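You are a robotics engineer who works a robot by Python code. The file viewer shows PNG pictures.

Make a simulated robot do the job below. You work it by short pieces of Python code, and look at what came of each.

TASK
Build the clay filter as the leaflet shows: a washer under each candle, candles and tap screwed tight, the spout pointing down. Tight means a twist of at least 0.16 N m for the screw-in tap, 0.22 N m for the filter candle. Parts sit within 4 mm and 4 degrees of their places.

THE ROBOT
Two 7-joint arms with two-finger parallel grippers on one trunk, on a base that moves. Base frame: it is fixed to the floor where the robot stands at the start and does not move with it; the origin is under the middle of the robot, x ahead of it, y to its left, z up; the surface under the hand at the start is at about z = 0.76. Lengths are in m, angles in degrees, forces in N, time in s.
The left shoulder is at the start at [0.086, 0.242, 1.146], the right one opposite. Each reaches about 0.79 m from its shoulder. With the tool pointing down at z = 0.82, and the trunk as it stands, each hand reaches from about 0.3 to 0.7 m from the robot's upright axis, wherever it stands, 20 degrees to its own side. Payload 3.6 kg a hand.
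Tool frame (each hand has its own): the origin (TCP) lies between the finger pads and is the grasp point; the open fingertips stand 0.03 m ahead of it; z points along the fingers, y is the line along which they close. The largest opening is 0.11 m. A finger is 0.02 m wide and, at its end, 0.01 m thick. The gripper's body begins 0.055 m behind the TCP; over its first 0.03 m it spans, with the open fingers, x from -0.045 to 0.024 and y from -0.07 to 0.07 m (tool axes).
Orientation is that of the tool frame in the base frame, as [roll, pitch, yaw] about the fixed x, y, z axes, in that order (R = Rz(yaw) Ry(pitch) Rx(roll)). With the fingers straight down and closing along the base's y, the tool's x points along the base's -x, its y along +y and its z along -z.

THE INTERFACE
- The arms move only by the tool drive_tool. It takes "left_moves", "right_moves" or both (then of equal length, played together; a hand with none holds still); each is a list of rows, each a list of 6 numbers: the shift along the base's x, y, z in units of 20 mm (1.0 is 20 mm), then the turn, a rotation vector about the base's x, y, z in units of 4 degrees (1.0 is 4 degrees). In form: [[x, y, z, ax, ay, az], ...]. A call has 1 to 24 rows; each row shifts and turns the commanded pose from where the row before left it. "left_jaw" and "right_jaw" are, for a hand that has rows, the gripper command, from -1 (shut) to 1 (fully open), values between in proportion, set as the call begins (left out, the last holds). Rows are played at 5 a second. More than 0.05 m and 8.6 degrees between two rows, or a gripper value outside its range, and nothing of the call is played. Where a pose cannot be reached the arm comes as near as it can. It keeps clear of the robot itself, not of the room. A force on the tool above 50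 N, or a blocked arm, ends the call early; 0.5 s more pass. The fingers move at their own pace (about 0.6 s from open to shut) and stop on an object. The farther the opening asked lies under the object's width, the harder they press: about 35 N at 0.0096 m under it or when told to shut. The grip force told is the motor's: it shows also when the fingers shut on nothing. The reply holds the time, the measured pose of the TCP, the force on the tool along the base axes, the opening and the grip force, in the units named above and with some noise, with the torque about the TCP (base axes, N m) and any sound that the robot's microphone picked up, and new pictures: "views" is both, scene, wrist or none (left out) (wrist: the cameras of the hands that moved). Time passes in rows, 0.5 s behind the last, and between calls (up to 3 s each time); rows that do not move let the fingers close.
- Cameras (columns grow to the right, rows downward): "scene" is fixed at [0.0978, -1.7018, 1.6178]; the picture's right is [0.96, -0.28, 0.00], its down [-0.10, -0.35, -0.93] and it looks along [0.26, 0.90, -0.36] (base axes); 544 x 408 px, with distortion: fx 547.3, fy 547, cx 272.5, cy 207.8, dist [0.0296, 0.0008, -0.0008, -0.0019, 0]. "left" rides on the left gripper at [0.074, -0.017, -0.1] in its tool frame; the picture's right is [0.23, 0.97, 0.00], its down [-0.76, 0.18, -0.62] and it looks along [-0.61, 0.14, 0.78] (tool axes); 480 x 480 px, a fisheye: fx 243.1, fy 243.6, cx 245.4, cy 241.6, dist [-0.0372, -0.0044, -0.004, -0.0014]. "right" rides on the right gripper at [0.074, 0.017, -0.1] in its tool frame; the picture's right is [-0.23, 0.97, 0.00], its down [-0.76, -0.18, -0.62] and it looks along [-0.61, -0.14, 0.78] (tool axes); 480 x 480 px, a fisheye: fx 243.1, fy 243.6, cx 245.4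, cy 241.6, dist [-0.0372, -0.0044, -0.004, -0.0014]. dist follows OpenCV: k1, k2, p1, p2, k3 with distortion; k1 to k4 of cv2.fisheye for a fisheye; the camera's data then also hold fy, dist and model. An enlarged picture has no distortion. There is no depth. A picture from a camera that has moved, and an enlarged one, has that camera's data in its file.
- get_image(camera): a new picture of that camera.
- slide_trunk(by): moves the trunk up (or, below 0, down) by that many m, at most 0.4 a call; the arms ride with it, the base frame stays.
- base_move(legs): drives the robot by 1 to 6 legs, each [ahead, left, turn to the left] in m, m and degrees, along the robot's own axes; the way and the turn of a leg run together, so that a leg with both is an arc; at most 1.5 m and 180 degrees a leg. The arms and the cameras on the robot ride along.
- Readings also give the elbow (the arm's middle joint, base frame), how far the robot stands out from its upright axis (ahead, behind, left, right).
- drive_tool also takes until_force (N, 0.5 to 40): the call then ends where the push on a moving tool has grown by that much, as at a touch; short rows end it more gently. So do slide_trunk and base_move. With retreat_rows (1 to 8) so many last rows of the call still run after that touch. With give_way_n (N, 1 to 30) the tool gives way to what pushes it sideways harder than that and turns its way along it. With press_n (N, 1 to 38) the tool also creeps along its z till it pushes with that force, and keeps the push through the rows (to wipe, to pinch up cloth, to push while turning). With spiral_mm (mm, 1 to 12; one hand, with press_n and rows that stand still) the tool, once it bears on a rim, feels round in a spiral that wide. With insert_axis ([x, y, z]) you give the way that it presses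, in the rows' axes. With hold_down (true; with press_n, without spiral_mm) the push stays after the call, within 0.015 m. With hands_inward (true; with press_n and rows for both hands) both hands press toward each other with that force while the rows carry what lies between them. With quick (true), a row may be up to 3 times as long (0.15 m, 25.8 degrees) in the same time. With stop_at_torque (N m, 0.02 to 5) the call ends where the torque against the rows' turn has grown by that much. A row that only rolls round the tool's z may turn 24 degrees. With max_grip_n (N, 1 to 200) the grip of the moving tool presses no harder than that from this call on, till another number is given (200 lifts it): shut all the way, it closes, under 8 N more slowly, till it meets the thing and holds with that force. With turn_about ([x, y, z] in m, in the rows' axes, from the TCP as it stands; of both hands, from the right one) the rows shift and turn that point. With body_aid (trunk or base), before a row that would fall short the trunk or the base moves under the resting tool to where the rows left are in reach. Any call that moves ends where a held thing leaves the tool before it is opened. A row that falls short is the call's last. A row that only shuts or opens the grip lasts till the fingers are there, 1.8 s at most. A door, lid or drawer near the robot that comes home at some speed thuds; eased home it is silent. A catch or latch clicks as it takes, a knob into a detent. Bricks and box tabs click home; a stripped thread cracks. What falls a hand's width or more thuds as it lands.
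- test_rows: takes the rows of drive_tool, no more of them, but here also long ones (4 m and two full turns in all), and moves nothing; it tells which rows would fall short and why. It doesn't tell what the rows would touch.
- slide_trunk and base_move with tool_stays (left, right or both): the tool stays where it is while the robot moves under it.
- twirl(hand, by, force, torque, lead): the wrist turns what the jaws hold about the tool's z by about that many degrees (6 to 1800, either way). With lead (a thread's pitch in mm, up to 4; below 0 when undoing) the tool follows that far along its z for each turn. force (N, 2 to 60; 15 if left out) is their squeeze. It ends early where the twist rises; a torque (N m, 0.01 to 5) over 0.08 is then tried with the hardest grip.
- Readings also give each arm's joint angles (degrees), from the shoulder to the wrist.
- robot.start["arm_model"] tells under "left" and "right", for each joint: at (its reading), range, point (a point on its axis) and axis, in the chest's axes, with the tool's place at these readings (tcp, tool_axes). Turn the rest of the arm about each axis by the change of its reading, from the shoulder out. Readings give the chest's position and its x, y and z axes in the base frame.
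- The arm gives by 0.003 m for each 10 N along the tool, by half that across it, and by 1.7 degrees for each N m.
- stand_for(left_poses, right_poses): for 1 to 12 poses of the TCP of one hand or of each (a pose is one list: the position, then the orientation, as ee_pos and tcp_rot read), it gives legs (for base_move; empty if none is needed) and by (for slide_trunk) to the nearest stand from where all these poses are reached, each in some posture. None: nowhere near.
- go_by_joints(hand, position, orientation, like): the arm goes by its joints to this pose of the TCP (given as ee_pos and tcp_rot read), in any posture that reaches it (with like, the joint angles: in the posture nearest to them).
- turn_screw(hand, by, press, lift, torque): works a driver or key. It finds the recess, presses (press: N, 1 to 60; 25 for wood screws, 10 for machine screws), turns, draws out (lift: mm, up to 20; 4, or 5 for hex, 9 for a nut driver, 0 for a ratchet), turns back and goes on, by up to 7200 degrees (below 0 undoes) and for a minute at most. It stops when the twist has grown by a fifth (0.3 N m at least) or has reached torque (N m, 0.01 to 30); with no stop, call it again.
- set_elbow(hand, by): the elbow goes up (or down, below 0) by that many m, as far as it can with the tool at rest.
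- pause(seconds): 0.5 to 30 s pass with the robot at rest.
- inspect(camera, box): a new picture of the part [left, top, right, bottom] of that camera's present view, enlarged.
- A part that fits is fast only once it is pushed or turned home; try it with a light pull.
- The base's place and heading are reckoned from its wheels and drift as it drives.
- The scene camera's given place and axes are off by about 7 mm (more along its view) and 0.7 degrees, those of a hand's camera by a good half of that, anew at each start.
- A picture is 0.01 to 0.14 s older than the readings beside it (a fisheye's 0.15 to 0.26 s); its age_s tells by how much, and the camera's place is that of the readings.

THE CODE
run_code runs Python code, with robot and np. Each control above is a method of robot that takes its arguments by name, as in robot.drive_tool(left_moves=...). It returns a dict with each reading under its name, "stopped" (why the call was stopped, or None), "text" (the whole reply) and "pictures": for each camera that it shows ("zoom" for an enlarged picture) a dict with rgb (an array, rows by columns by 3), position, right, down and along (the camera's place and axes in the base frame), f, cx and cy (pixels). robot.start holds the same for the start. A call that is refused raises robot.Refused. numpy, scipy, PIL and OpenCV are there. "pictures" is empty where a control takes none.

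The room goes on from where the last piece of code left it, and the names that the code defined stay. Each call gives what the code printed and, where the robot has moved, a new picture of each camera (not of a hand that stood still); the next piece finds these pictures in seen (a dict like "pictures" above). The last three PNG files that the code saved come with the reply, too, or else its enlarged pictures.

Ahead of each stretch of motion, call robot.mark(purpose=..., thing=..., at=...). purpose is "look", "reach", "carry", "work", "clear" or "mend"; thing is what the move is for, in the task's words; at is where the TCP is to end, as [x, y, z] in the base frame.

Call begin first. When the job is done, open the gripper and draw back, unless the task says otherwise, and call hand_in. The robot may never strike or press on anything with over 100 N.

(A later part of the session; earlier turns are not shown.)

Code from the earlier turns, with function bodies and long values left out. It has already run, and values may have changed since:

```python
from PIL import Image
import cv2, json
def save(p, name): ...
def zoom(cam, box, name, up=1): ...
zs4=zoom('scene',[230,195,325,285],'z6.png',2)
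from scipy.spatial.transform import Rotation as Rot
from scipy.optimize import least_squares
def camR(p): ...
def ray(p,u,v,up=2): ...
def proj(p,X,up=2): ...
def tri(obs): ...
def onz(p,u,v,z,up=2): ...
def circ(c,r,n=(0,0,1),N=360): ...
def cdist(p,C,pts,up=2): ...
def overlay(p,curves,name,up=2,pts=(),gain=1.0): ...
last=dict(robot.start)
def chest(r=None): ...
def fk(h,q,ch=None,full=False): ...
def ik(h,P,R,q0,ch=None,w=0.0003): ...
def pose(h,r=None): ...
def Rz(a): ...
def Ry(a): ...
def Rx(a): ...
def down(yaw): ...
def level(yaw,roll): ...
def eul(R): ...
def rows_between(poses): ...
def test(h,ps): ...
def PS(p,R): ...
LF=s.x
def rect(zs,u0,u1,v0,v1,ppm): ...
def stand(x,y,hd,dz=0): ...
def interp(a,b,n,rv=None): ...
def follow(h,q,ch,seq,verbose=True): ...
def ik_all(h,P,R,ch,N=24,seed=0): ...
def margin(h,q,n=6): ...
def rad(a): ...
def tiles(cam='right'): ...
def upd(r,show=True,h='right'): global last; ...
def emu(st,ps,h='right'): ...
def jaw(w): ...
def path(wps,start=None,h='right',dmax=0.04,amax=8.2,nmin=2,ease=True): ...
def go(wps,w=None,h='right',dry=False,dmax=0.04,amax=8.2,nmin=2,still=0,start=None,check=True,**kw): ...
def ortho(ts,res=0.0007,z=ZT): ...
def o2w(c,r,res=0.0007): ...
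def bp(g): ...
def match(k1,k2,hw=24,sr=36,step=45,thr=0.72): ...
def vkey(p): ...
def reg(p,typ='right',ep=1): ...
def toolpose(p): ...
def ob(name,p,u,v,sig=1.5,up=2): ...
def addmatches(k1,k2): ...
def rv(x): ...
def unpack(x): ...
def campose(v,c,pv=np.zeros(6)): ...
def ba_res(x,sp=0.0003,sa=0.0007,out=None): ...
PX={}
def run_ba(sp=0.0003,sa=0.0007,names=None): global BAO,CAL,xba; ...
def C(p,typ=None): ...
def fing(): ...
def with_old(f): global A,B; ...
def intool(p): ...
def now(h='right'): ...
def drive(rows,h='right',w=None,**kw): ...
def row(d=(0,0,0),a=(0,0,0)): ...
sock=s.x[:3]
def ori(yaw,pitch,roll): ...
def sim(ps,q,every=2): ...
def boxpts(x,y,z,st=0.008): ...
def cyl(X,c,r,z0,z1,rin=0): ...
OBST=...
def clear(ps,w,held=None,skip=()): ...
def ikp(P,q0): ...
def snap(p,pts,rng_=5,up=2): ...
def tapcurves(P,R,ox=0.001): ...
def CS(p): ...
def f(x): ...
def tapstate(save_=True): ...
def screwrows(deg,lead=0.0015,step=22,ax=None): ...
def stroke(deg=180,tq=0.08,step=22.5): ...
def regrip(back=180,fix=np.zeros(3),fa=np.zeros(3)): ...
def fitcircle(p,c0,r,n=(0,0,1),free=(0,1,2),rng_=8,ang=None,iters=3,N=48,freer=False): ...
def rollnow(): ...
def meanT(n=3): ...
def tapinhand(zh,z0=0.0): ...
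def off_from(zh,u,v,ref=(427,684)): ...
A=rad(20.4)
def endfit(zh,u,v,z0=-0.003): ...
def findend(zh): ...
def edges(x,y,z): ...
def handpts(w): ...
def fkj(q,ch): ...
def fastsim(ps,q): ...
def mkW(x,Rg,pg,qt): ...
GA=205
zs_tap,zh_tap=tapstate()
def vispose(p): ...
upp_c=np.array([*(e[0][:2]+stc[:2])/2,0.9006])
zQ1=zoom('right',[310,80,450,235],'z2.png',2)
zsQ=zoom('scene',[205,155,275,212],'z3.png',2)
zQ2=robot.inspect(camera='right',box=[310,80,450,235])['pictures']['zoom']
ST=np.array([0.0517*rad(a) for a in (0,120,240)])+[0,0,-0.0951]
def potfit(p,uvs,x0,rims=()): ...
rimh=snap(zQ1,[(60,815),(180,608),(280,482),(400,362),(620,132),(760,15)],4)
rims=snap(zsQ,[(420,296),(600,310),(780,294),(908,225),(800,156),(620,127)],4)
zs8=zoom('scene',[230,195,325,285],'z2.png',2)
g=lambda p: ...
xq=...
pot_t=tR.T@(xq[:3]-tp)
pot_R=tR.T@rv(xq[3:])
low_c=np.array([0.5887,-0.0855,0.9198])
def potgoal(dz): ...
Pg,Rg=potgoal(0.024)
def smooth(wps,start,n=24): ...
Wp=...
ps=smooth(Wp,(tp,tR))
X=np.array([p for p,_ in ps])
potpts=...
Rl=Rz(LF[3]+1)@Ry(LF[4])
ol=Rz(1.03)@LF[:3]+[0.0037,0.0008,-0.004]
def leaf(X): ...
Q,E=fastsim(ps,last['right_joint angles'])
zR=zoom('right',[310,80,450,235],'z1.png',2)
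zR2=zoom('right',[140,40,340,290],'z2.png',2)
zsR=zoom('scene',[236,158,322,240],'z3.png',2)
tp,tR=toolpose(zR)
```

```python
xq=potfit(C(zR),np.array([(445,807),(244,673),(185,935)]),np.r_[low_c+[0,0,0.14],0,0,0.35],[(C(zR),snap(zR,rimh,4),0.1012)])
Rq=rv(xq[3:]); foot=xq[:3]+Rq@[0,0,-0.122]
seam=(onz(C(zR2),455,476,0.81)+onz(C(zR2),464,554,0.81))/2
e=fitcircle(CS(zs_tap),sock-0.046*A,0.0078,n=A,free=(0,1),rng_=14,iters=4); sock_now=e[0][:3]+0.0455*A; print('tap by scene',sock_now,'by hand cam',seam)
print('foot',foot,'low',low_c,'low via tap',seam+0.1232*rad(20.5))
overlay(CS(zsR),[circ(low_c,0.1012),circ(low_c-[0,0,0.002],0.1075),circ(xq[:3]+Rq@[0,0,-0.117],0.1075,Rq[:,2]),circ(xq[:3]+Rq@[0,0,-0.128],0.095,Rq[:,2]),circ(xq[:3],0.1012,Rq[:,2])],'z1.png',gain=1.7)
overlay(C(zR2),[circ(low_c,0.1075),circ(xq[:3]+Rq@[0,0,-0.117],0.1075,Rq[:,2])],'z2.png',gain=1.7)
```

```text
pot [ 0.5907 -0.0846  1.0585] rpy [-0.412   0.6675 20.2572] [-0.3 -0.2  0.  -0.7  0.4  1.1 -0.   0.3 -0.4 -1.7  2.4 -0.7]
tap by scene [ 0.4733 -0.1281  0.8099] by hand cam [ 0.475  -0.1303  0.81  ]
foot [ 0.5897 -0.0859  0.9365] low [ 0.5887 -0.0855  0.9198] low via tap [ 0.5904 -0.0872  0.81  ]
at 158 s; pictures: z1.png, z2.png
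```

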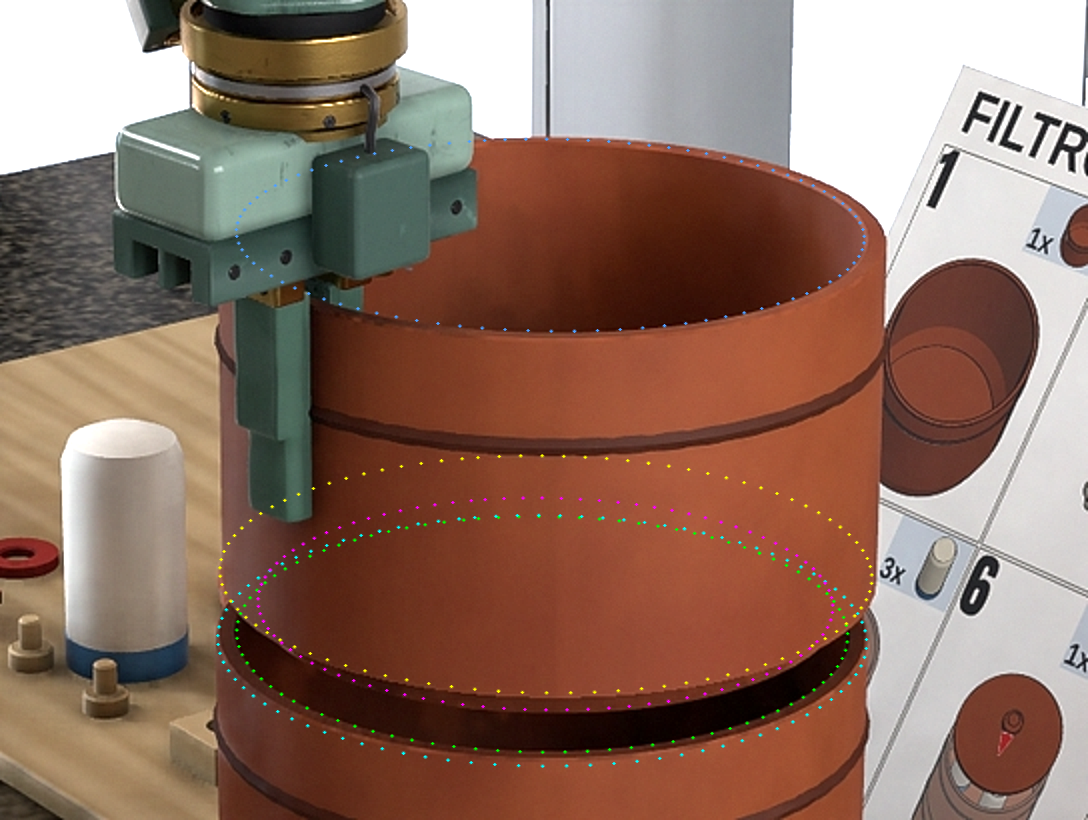

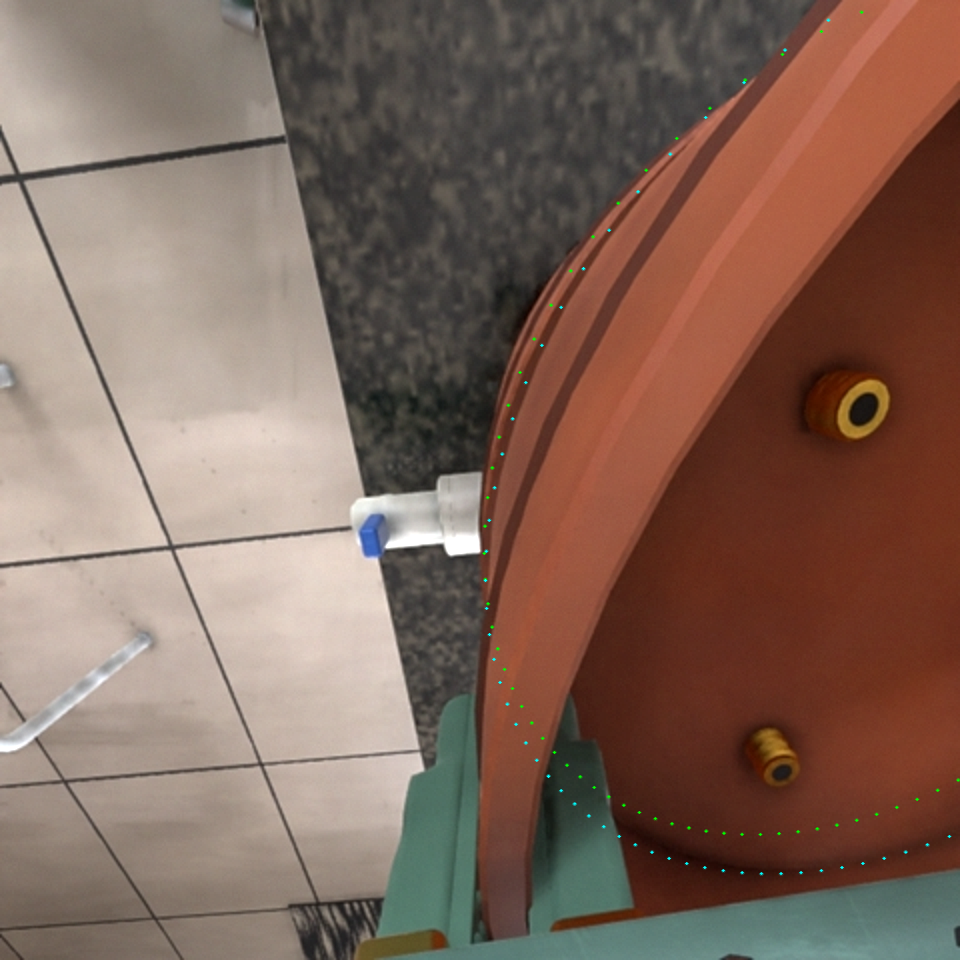

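```python
dR=Rz(20.5)@Rq.T; dR=rv(Rot.from_matrix(dR).as_rotvec()*0.8)
foot_goal=foot+[-0.0016,-0.0003,0]
Pn=foot_goal+dR@(tp-foot); d=Pn-tp; a=np.degrees(Rot.from_matrix(dR).as_rotvec()); print(d*1000,a)
rows=[row(d/2+[0,0,-0.002],a/2),row(d/2+[0,0,-0.003],a/2)]+[row([0,0,-0.003])]*4+[row([0,0,-0.0015])]*9
r=drive(rows,until_force=12)
r=upd(robot.pause(seconds=0.5))
zR=zoom('right',[140,40,340,290],'z2.png',2)
zsR=zoom('scene',[236,158,322,240],'z3.png',2)
print(toolpose(zR)[0]-tp)
```

```text
[-1.9964 -1.3044 -0.995 ] [ 0.495  -0.3858  0.1923]
t 160.5 stopped: stopped in row 12 (right hand): the force on the tool changed by as much as was asked; the commanded pose now lies on the row's line, as far along as the tool got | pos [0.4942, -0.1315, 0.9976] rot [179.3, -0.3, 118.8] F [0.9, 0.2, -16.4] T [-0.96, 1.97, -0.01] w 0.0063 g 34.4 
   q [90.6, 115.0, -98.0, 108.3, -118.9, 91.6, -123.7] chest [0.0353, 0.2979, 1.2483]
   * right joints allow a turn about the tool's z of [320.0, -50.0]
   * stopped in row 12 (right hand) the force on the tool changed by as much as was asked; the commanded pose now lies on the row's line, as far along as the tool got
t 161.0 stopped: None | pos [0.4941, -0.1313, 0.9976] rot [179.1, -0.2, 118.9] F [-0.3, -2.1, -16.3] T [-0.91, 2.12, 0.08] w 0.0064 g 34.8 
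   q [90.7, 115.1, -98.1, 108.5, -118.9, 91.3, -123.5] chest [0.0356, 0.2963, 1.2494]
   * left_mean force [-0.18, 0.36, -0.31]
   * right_mean force [-0.17, -0.57, -16.25]
[-0.003  -0.0033 -0.018 ]
at 161 s; pictures: scene, right, z2.png, z3.png
```

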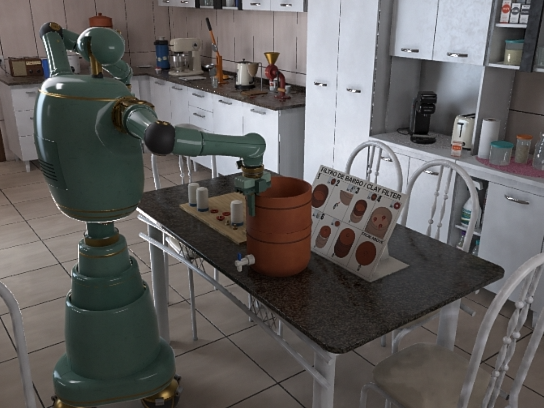

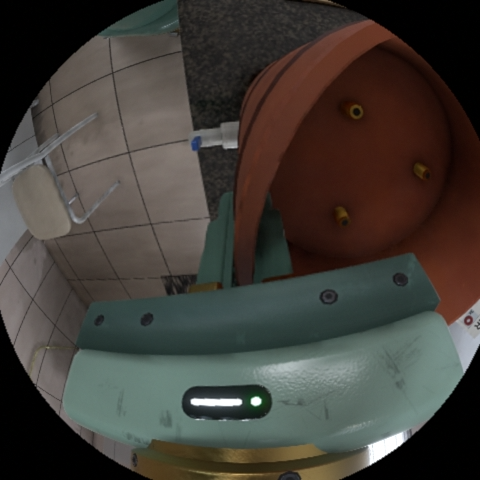

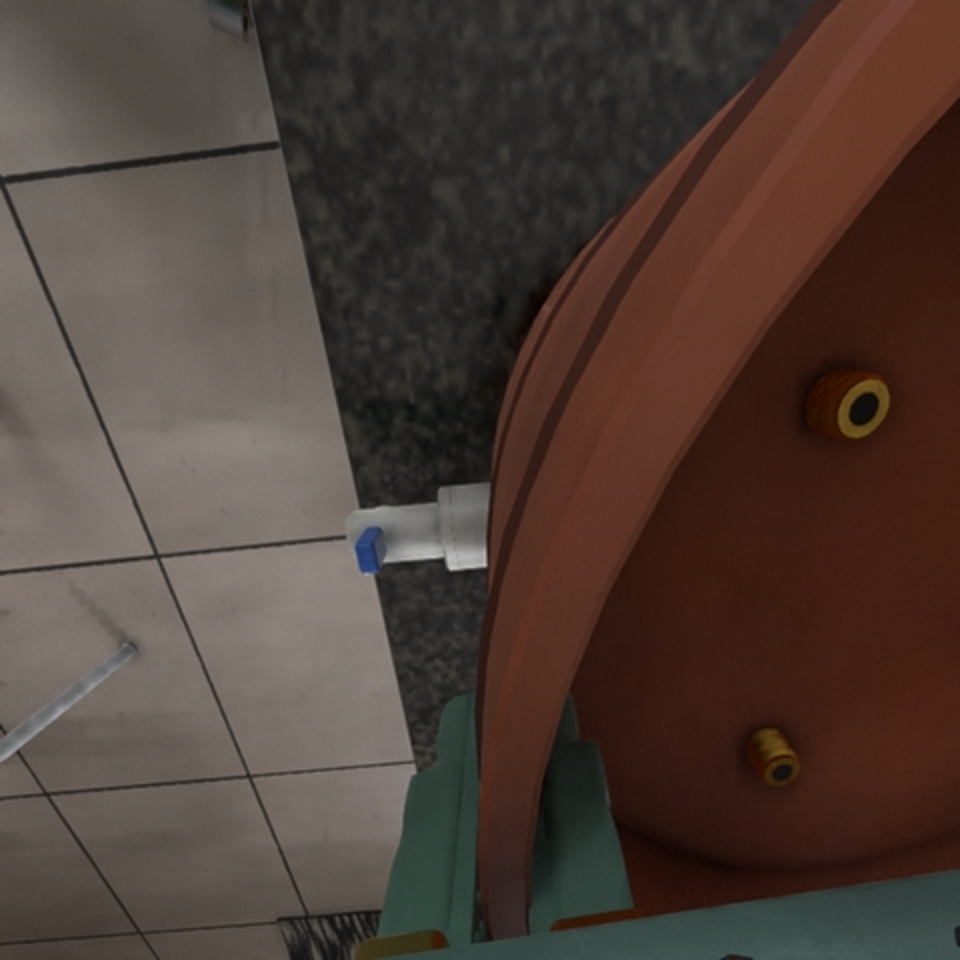

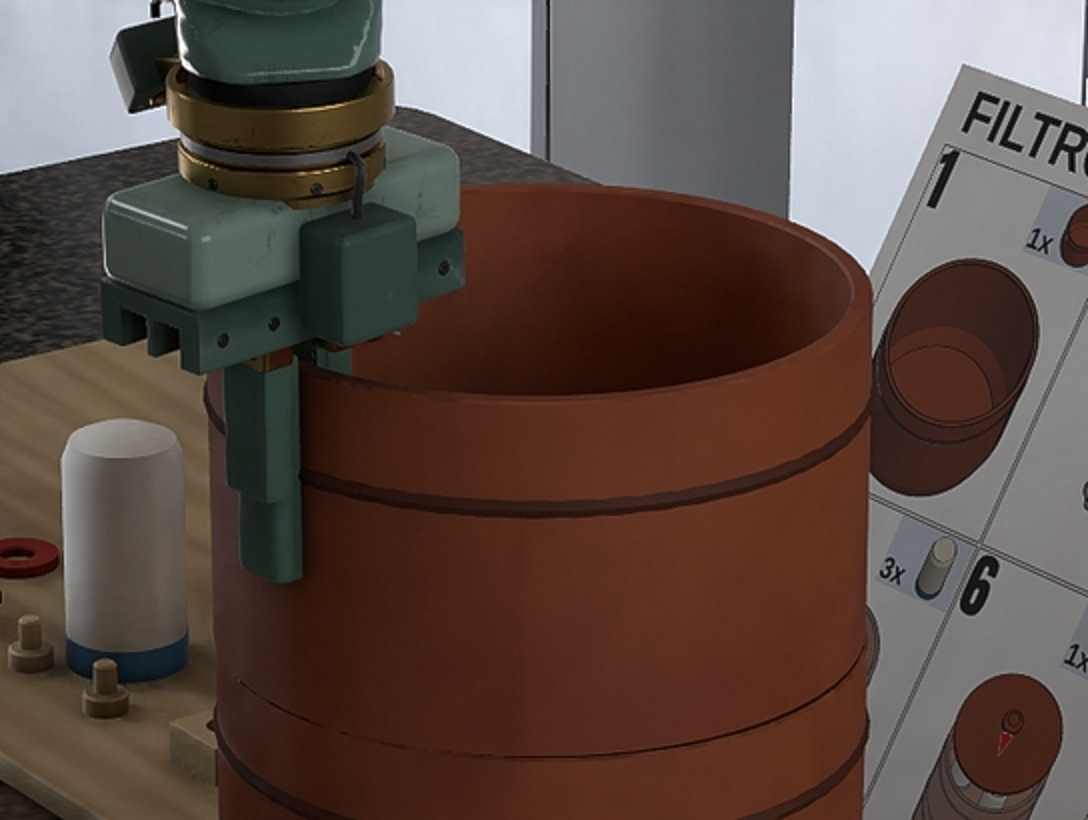

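```python
Bg=rad(GA+3.6-90)
r=drive([row([0,0,-0.0005],0.35*Bg)]*4+[row(),row()])
robot.mark(purpose='clear',thing='upper pot of the clay filter',at=(pose('right')[0]+[0,0,0.1]).tolist())
r=drive([row()],w=0.04)
zsR=zoom('scene',[236,158,322,240],'z3.png',2)
zR=zoom('right',[310,80,450,235],'z1.png',2)
print(toolpose(zR)[0],eul(toolpose(zR)[1]))
```

```text
t 162.2 stopped: None | pos [0.4946, -0.1311, 0.9976] rot [179.7, -0.3, 118.8] F [1.7, -1.8, -11.1] T [-0.52, 1.83, -0.05] w 0.0062 g 34.6 
   q [90.3, 114.7, -97.8, 108.1, -118.9, 91.9, -123.5] chest [0.0355, 0.2964, 1.2494]
   * left_mean force [-0.13, -0.71, -0.24]
   * right_mean force [1.34, -1.97, -11.52]
   * right joints allow a turn about the tool's z of [320.0, -50.0]
t 163.3 stopped: None | pos [0.4942, -0.1304, 0.9984] rot [179.6, -0.3, 118.6] F [-0.4, 0.5, -0.2] T [-0.01, 0.0, -0.01] w 0.0404 g 0.1 
   q [89.8, 114.6, -97.5, 108.0, -118.6, 91.6, -123.4] chest [0.0341, 0.2974, 1.249]
   * left_mean force [0.05, 0.4, 0.03]
   * right_mean force [0.14, -0.26, -3.12]
   * right joints allow a turn about the tool's z of [320.0, -50.0]
[ 0.494  -0.1301  0.9989] [179.5701  -0.3325 118.6864]
at 163 s; pictures: scene, right, z3.png, z1.png
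```

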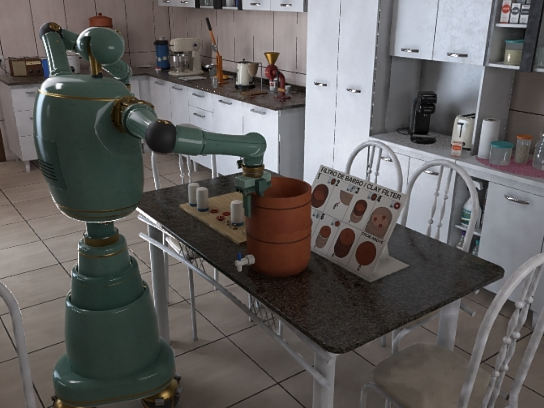

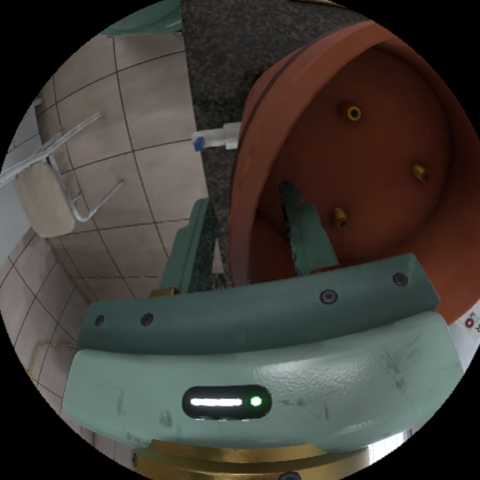

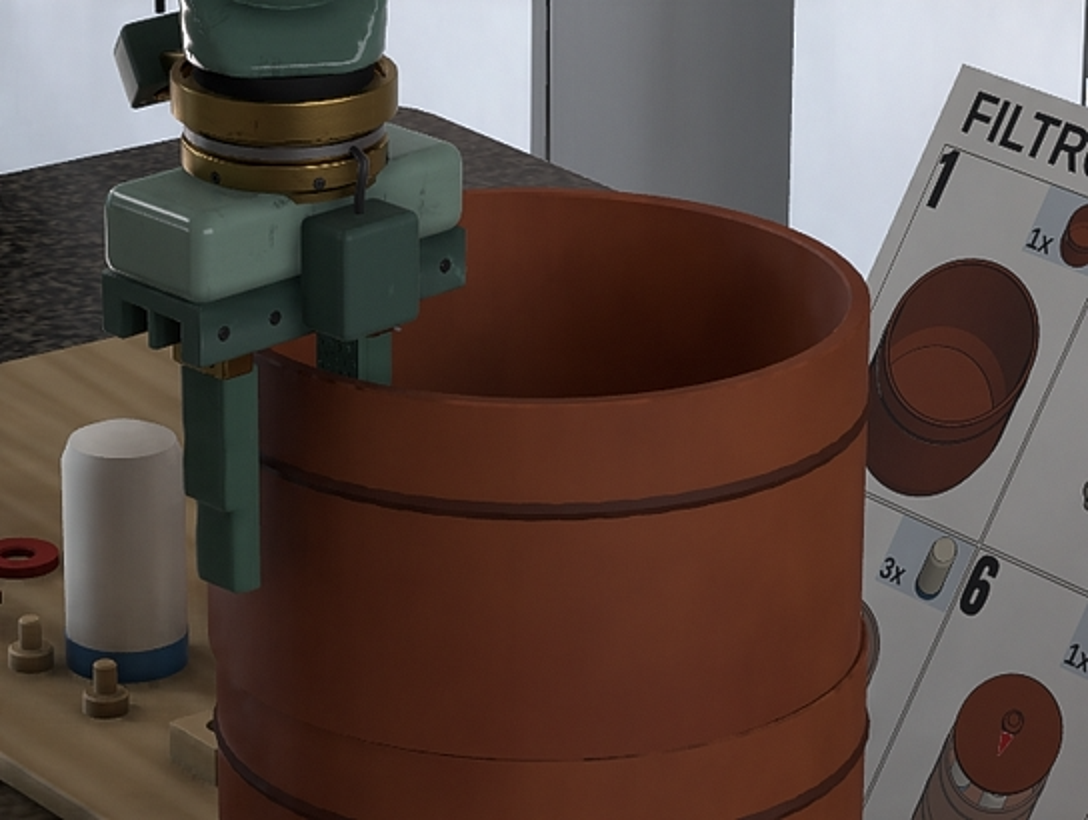

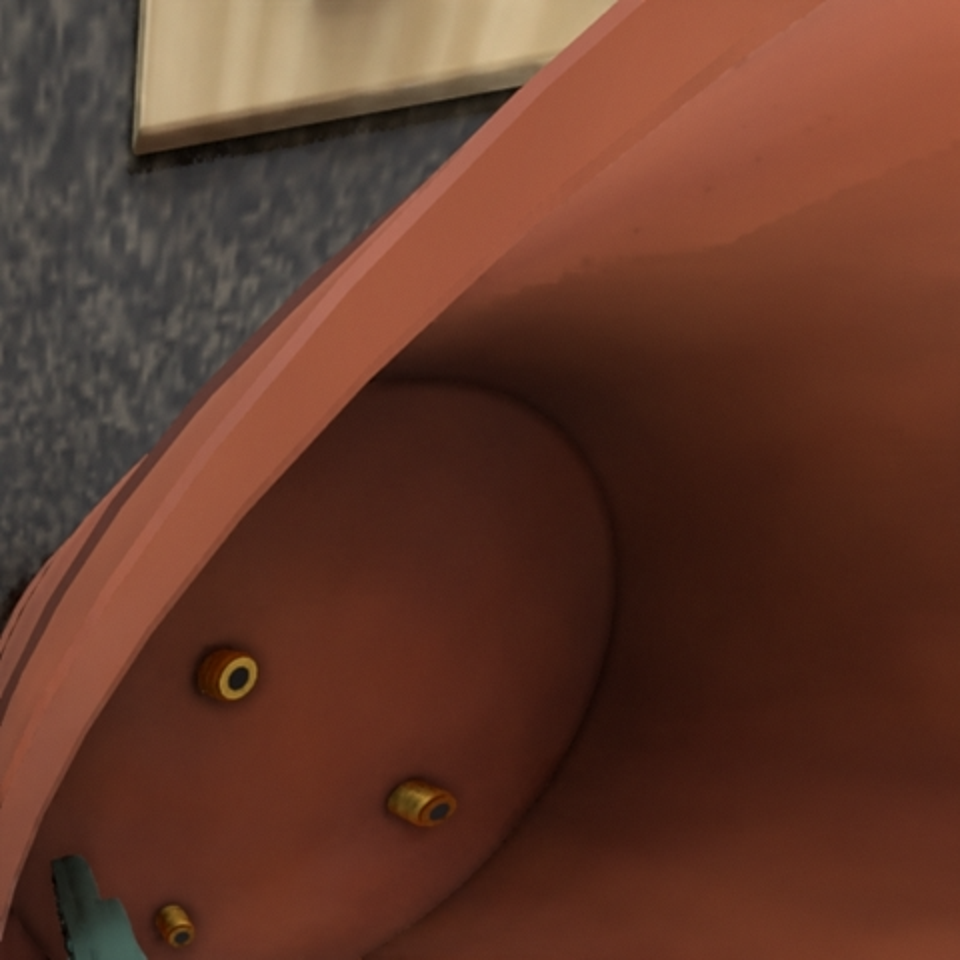

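```python
za=robot.inspect(camera='scene',box=[238,222,258,242])['pictures']['zoom']; zb=robot.inspect(camera='scene',box=[300,218,320,238])['pictures']['zoom']
Image.fromarray(np.clip(np.hstack([za['rgb'],zb['rgb']])*1.8,0,255).astype(np.uint8)).save('z1.png'); print(za['f']/1.83/1000,'px per mm')
xq=potfit(C(zR),np.array([(440,812),(239,678),(180,937)]),np.r_[low_c+[0,0,0.12],0,0,0.35],[(C(zR),snap(zR,[(45,830),(150,632),(245,512),(375,382),(620,160),(800,14)],5),0.1012)])
zR2=robot.inspect(camera='right',box=[215,50,305,165])['pictures']['zoom']; overlay(zR2,[],'z2.png',gain=1.7)
zR3=zoom('right',[185,100,255,170],'z3.png',2)
```

```text
4.730382513661202 px per mm
pot [ 0.5859 -0.0901  1.0393] rpy [ 0.9105 -0.9077 20.2762] [-0.5  0.3  0.1  0.6  0.9 -1.  -2.   0.6  1.   0.9  0.2 -1.2]
at 163 s; pictures: z1.png, z2.png, z3.png
```

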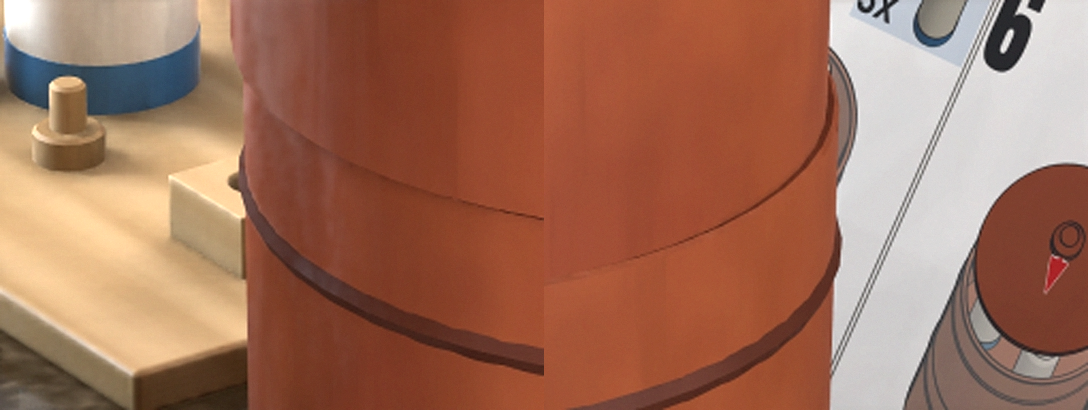

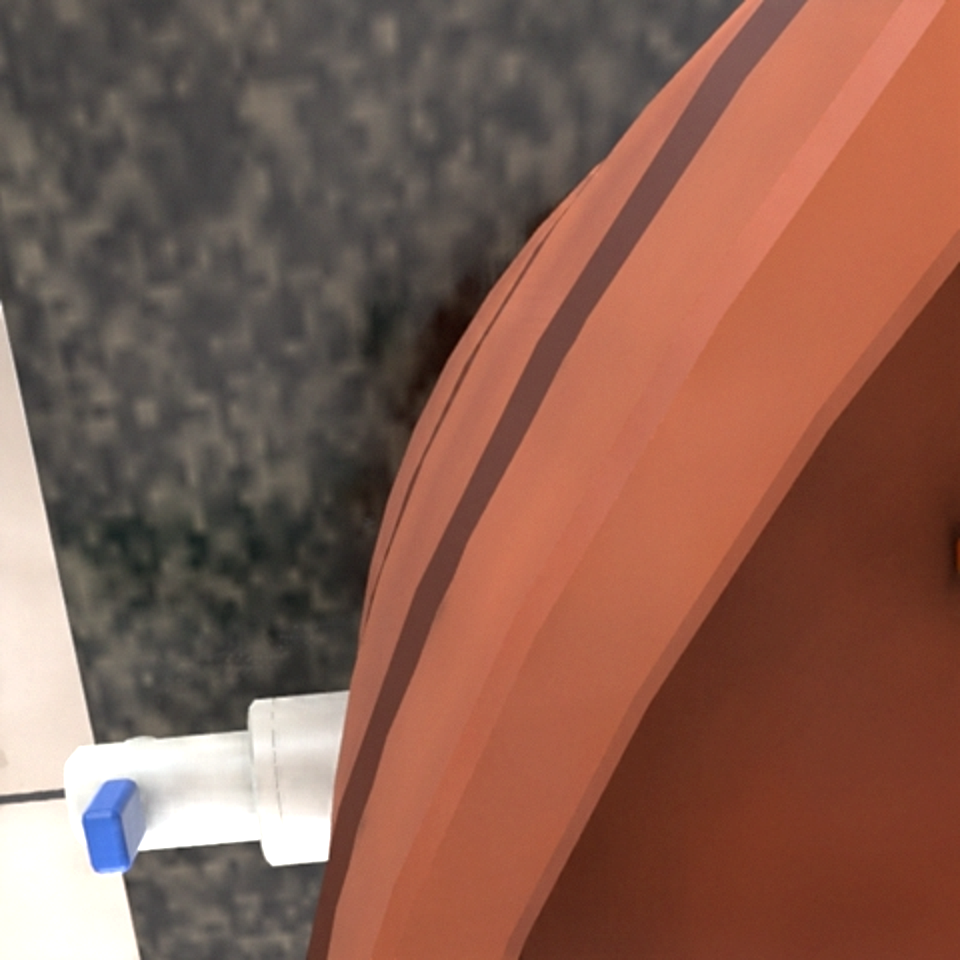

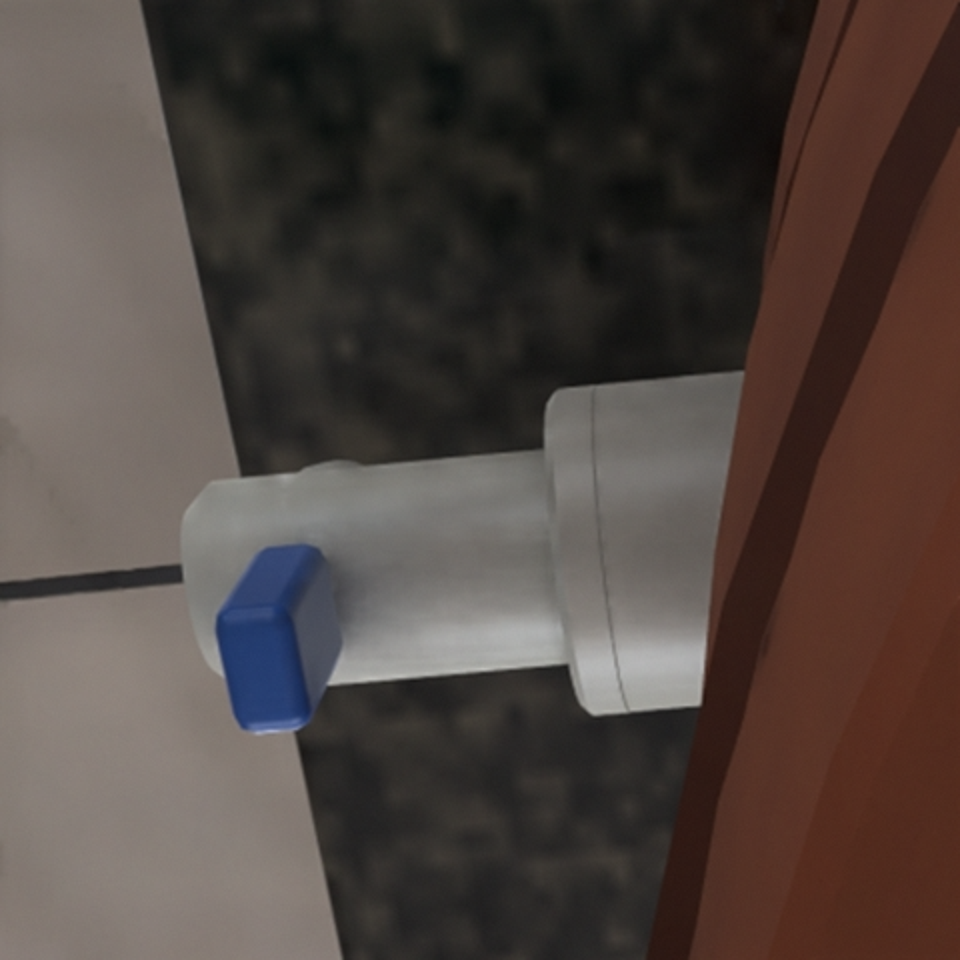

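```python
def potlevel(p,uvs,idx=(0,1,2),z=None):
    f=lambda x:np.r_[(proj(p,x[:3]+ST[list(idx)]@Rz(x[3]).T)-uvs).ravel(),(x[2]-(z or 1.0385))/0.001]
    s=least_squares(f,[*low_c[:2],1.0385,20.5],x_scale=[.001,.001,.001,1]); print('pot level',s.x,s.fun.round(1)); return s.x
pl=potlevel(C(zR),np.array([(440,812),(239,678),(180,937)]))
c3=C(zR3); seam=(onz(c3,594,386,0.81)+onz(c3,628,713,0.81))/2
m1=(onz(c3,240,478,0.81)+onz(c3,340,684,0.81))/2; m2=(onz(c3,742,371,0.81)+onz(c3,700,706,0.81))/2
hd=np.degrees(np.arctan2(*(m2-m1)[1::-1])); print(seam,hd)
lc=seam+0.1232*rad(hd); print('low via tap',lc,'offset',(pl[:3]-lc)[:2]*1000, 'with 20.4',(pl[:3]-seam-0.1232*rad(20.4))[:2]*1000)
print('scene rim',fitcircle(CS(zsR),[*pl[:2],1.0385],0.1012,free=(0,1),rng_=5,ang=lambda d:d@rad(0)>-0.04))
for uv in [(575,200),(510,290),(450,400),(400,515),(370,600)]:
    p=onz(C(zR2),*uv,0.8865); print('lower ridge r about upper centre',np.linalg.norm(p[:2]-pl[:2]).round(4),np.degrees(np.arctan2(*(p-pl[:3])[1::-1])).round())
for uv in [(735,68),(640,220),(545,355),(470,505),(420,610)]:
    p=onz(C(zR2),*uv,1.0052); print('upper ridge r',np.linalg.norm(p[:2]-pl[:2]).round(4),np.degrees(np.arctan2(*(p-pl[:3])[1::-1])).round())
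```

```text
pot level [ 0.5864 -0.088   1.04   20.1689] [-1.6 -0.3  0.2 -0.6  1.6  0.8  1.5]
[ 0.4747 -0.1311  0.81  ] 20.166159606605955
low via tap [ 0.5903 -0.0886  0.81  ] offset [-3.8903  0.6335] with 20.4 [-3.716   0.1619]
scene rim (array([ 0.5849, -0.0866,  1.0385,  0.1012]), 27, 0.8)
lower ridge r about upper centre 0.1055 151.0
lower ridge r about upper centre 0.1056 157.0
lower ridge r about upper centre 0.1052 165.0
lower ridge r about upper centre 0.1053 172.0
lower ridge r about upper centre 0.1057 178.0
upper ridge r 0.1079 156.0
upper ridge r 0.1076 159.0
upper ridge r 0.1083 163.0
upper ridge r 0.1082 168.0
upper ridge r 0.1084 171.0
at 163 s; pictures: none, as the robot has not moved
```

```python
pot=np.array([0.586,-0.0875,1.039]); potyaw=20.2
def stud(i): return pot+Rz(potyaw)@ST[i]
OBST['upp']=lambda X: cyl(X,pot,0.108,0.92,pot[2],0.1)
p0,R0=now()
wA=PX['wA'].copy(); Rw=down(-40); gw=np.array([*(wA-0.003*Rw[:,0])[:2],0.8035])
W=[(p0+[0,0,0.07],R0),(p0+[-0.015,0.04,0.105],down(-58)),(np.array([0.46,0.08,1.085]),down(-52)),(gw+[0.0,-0.06,0.16],Rw),(gw+[0,0,0.10],Rw)]
ps=path(W,(p0,R0),dmax=0.045); clear(ps,0.045); clear([(gw,Rw)],0.045); Q,E=fastsim(ps,last['right_joint angles']); print(len(ps)-1,Q[::3].round(0))
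t=robot.test_rows(right_moves=rows_between(ps+[(gw,Rw),(np.array([0.49,0.467,0.86]),Rw)]))['text']; print(t); assert 'every row' in t
robot.mark(purpose='reach',thing='washer',at=gw.tolist())
r=drive(rows_between(ps),w=0.045)
zW=zoom('right',[170,70,330,230],'z1.png',2); tp,tR=toolpose(zW); print(tp-gw,eul(tR))
```

```text
clearance mm {'table': (np.float64(112.0), 17), 'low': (np.float64(49.1), 0), 'upp': (np.float64(14.8), 0), 'c1': (np.float64(96.8), 15), 'c2': (np.float64(27.4), 17), 'c3': (np.float64(85.3), 17), 'tap': (np.float64(124.9), 0), 'leaf': (np.float64(292.7), 0)}
clearance mm {'table': (np.float64(12.0), 0), 'low': (np.float64(354.5), 0), 'upp': (np.float64(355.7), 0), 'c1': (np.float64(89.0), 0), 'c2': (np.float64(8.2), 0), 'c3': (np.float64(26.5), 0), 'tap': (np.float64(437.6), 0), 'leaf': (np.float64(348.3), 0)}
17 [[  90.  115.  -98.  108. -119.   92. -123.]
 [  85.  116.  -76.  114. -121.  112. -131.]
 [  88.  105.  -75.  130. -122.  115. -110.]
 [  87.   82.  -78.  133. -126.  114.  -88.]
 [  82.   57.  -82.  124. -134.  112.  -76.]
 [  77.   36.  -86.  105. -140.  106.  -75.]]
every row is in reach
t 167.2 stopped: None | pos [0.454, 0.416, 0.9023] rot [-179.1, 0.2, 139.8] F [0.4, -0.6, 0.3] T [0.02, -0.01, 0.01] w 0.0451 g 0.1 
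   q [73.7, 25.9, -88.6, 92.4, -140.6, 100.4, -74.3] chest [0.0339, 0.299, 1.2477]
   * right joints allow a turn about the tool's z of [260.0, -110.0]
[0.0011 0.0026 0.0979] [-179.1941    0.1499  139.8831]
at 167 s; pictures: scene, right, z1.png
```

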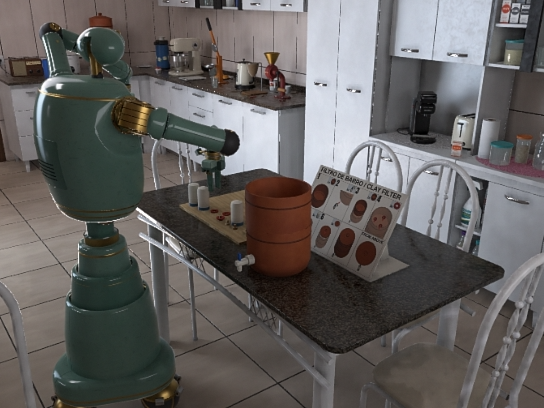

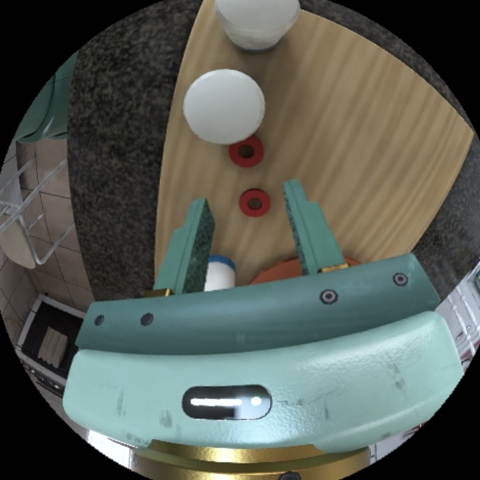

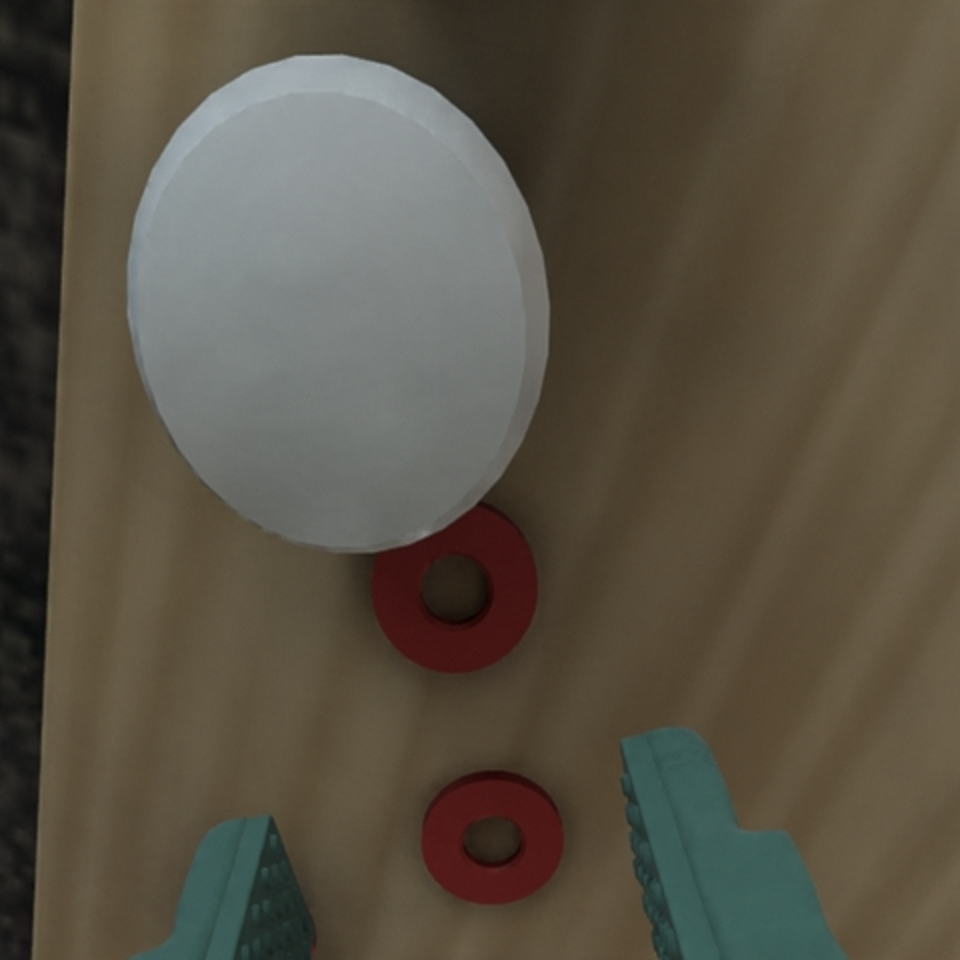

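```python
cz=C(zW)
eo=fitcircle(cz,onz(cz,456,590,0.777),0.0165,free=(0,1),freer=True,rng_=6); ei=fitcircle(cz,onz(cz,457,591,0.777),0.007,free=(0,1),freer=True,rng_=4); print(eo,ei,wA)
ec=fitcircle(cz,onz(cz,338,335,0.866),0.0215,free=(0,1),freer=True,rng_=10); print(ec,PX['c2'])
print(fitcircle(cz,onz(cz,493,842,0.777),0.0165,free=(0,1),freer=True,rng_=6),PX['wB'])
wc=eo[0][:3]; gw=np.array([*(wc-0.003*Rw[:,0])[:2],0.8035])
r=go([(gw+[0,0,0.06],Rw),(gw+[0,0,0.012],Rw)],start=(tp,tR),dmax=0.03)
zW2=zoom('right',[150,100,330,280],'z1.png',2); tp,tR=toolpose(zW2); print(tp-gw,eul(tR))
zsW=zoom('scene',[195,180,235,218],'z2.png',2)
```

```text
(array([0.4521, 0.4182, 0.777 , 0.0169]), 36, 0.38) (array([0.4523, 0.4187, 0.777 , 0.0072]), 42, 0.75) [0.4515 0.4167 0.7771]
(array([0.4099, 0.4555, 0.866 , 0.0221]), 48, 0.42) [0.4092 0.4518 0.8658]
(array([0.4944, 0.3767, 0.777 , 0.0168]), 44, 0.26) [0.4941 0.3751 0.777 ]
t 168.6 stopped: None | pos [0.4541, 0.4161, 0.8145] rot [-180.0, 0.1, 140.1] F [0.0, 0.0, -0.3] T [-0.04, -0.02, 0.04] w 0.0451 g 0.1 
   q [64.1, 22.7, -89.1, 82.1, -144.4, 89.9, -74.8] chest [0.0339, 0.2989, 1.2477]
   * right joints allow a turn about the tool's z of [260.0, -110.0]
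[ 0.0002 -0.0015  0.0099] [-179.9926    0.0292  140.1501]
at 169 s; pictures: scene, right, z1.png, z2.png
```

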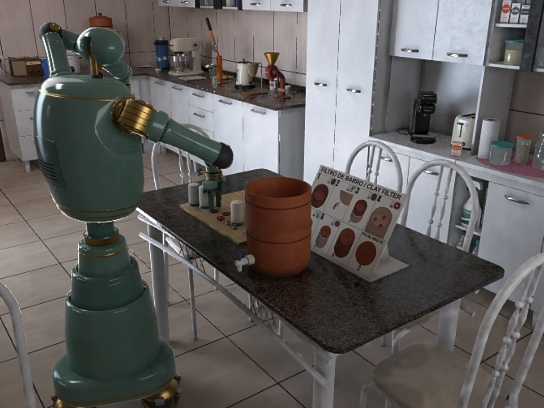

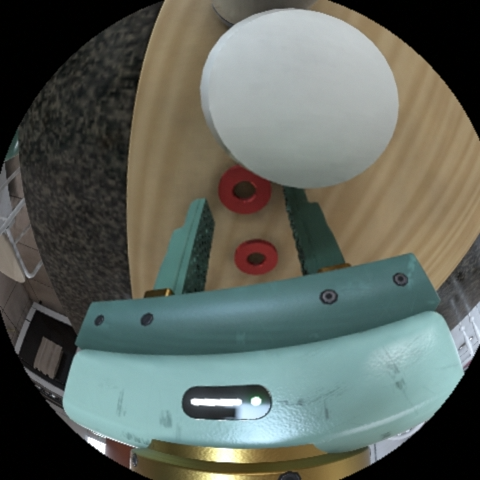

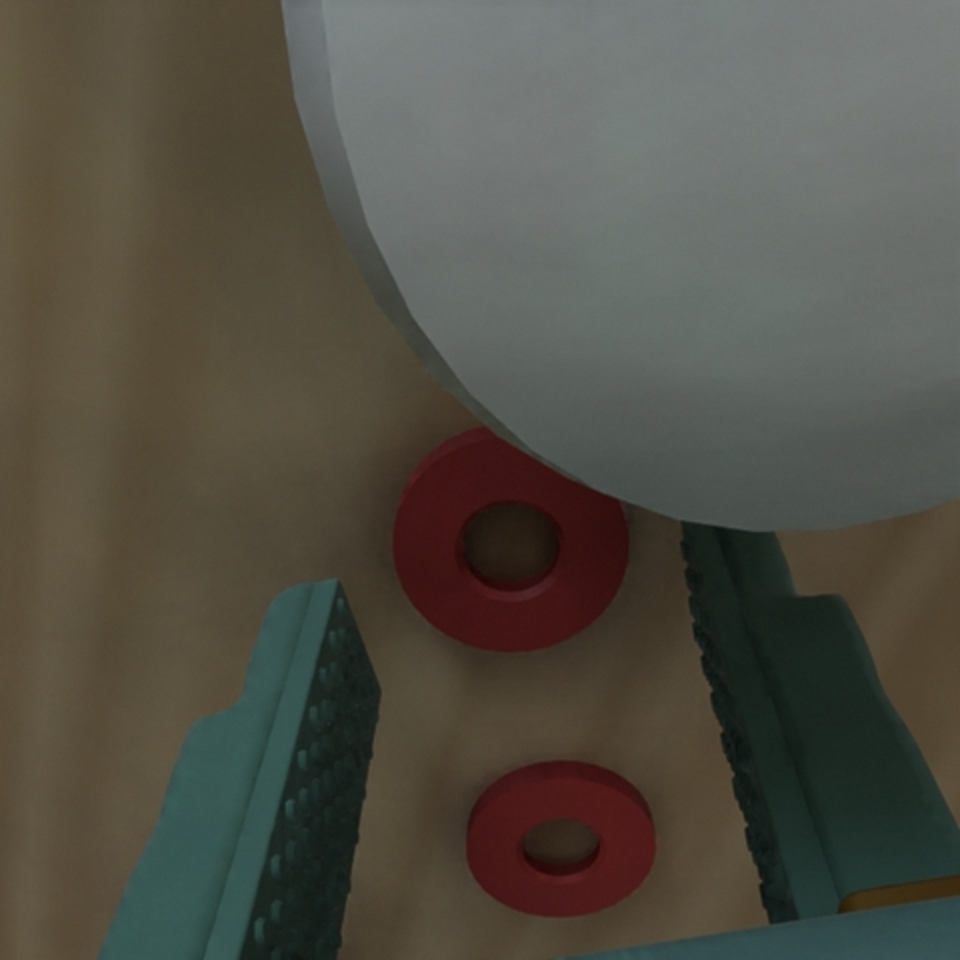

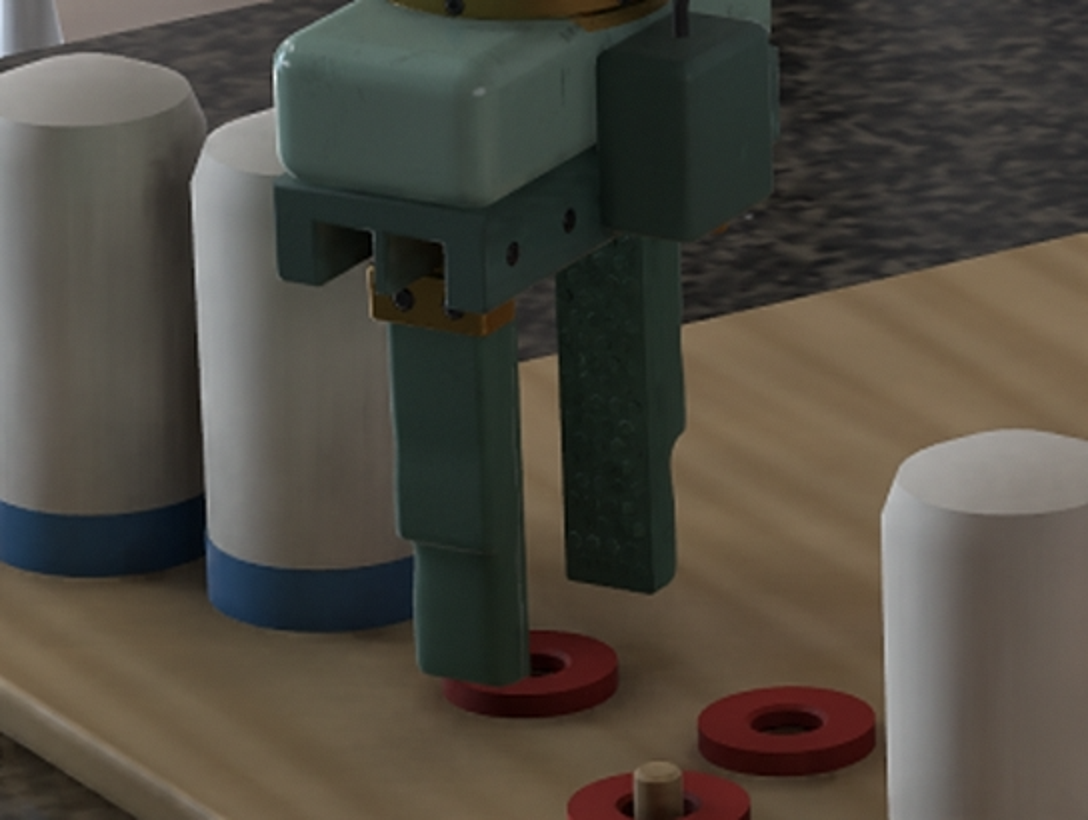

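```python
RW=0.0168
ht=intool(zW2); e=fitcircle(ht,onz(ht,511,551,0.037),RW,rng_=6,ang=lambda d:d[0]<0.005); print(e)
d=tR@np.array([e[0][0]-0.003,e[0][1],0]); print(d)
r=drive([row(d*0.8+[0,0,-0.004]),row([0,0,-0.003])]+[row([0,0,-0.001])]*9,until_force=2.0)
print(now()[0])
zW3=zoom('right',[180,140,310,260],'z1.png',2)
zsW=zoom('scene',[203,198,227,216],'z2.png',2)
```

```text
(array([ 0.0037, -0.0007,  0.0385,  0.0168]), 29, 0.37)
[-0.001  -0.0001 -0.    ]
t 171.2 stopped: stopped in row 11 (right hand): the force on the tool changed by as much as was asked; the commanded pose now lies on the row's line, as far along as the tool got | pos [0.454, 0.4144, 0.8017] rot [-180.0, 0.1, 140.1] F [0.0, 0.2, 1.0] T [-0.05, 0.04, 0.03] w 0.0451 g 0.5 
   q [62.9, 22.0, -89.3, 80.2, -144.6, 88.2, -74.7] chest [0.0336, 0.2989, 1.2477]
   * right joints allow a turn about the tool's z of [260.0, -110.0]
   * stopped in row 11 (right hand) the force on the tool changed by as much as was asked; the commanded pose now lies on the row's line, as far along as the tool got
[0.4531 0.4151 0.8025]
at 171 s; pictures: scene, right, z1.png, z2.png
```

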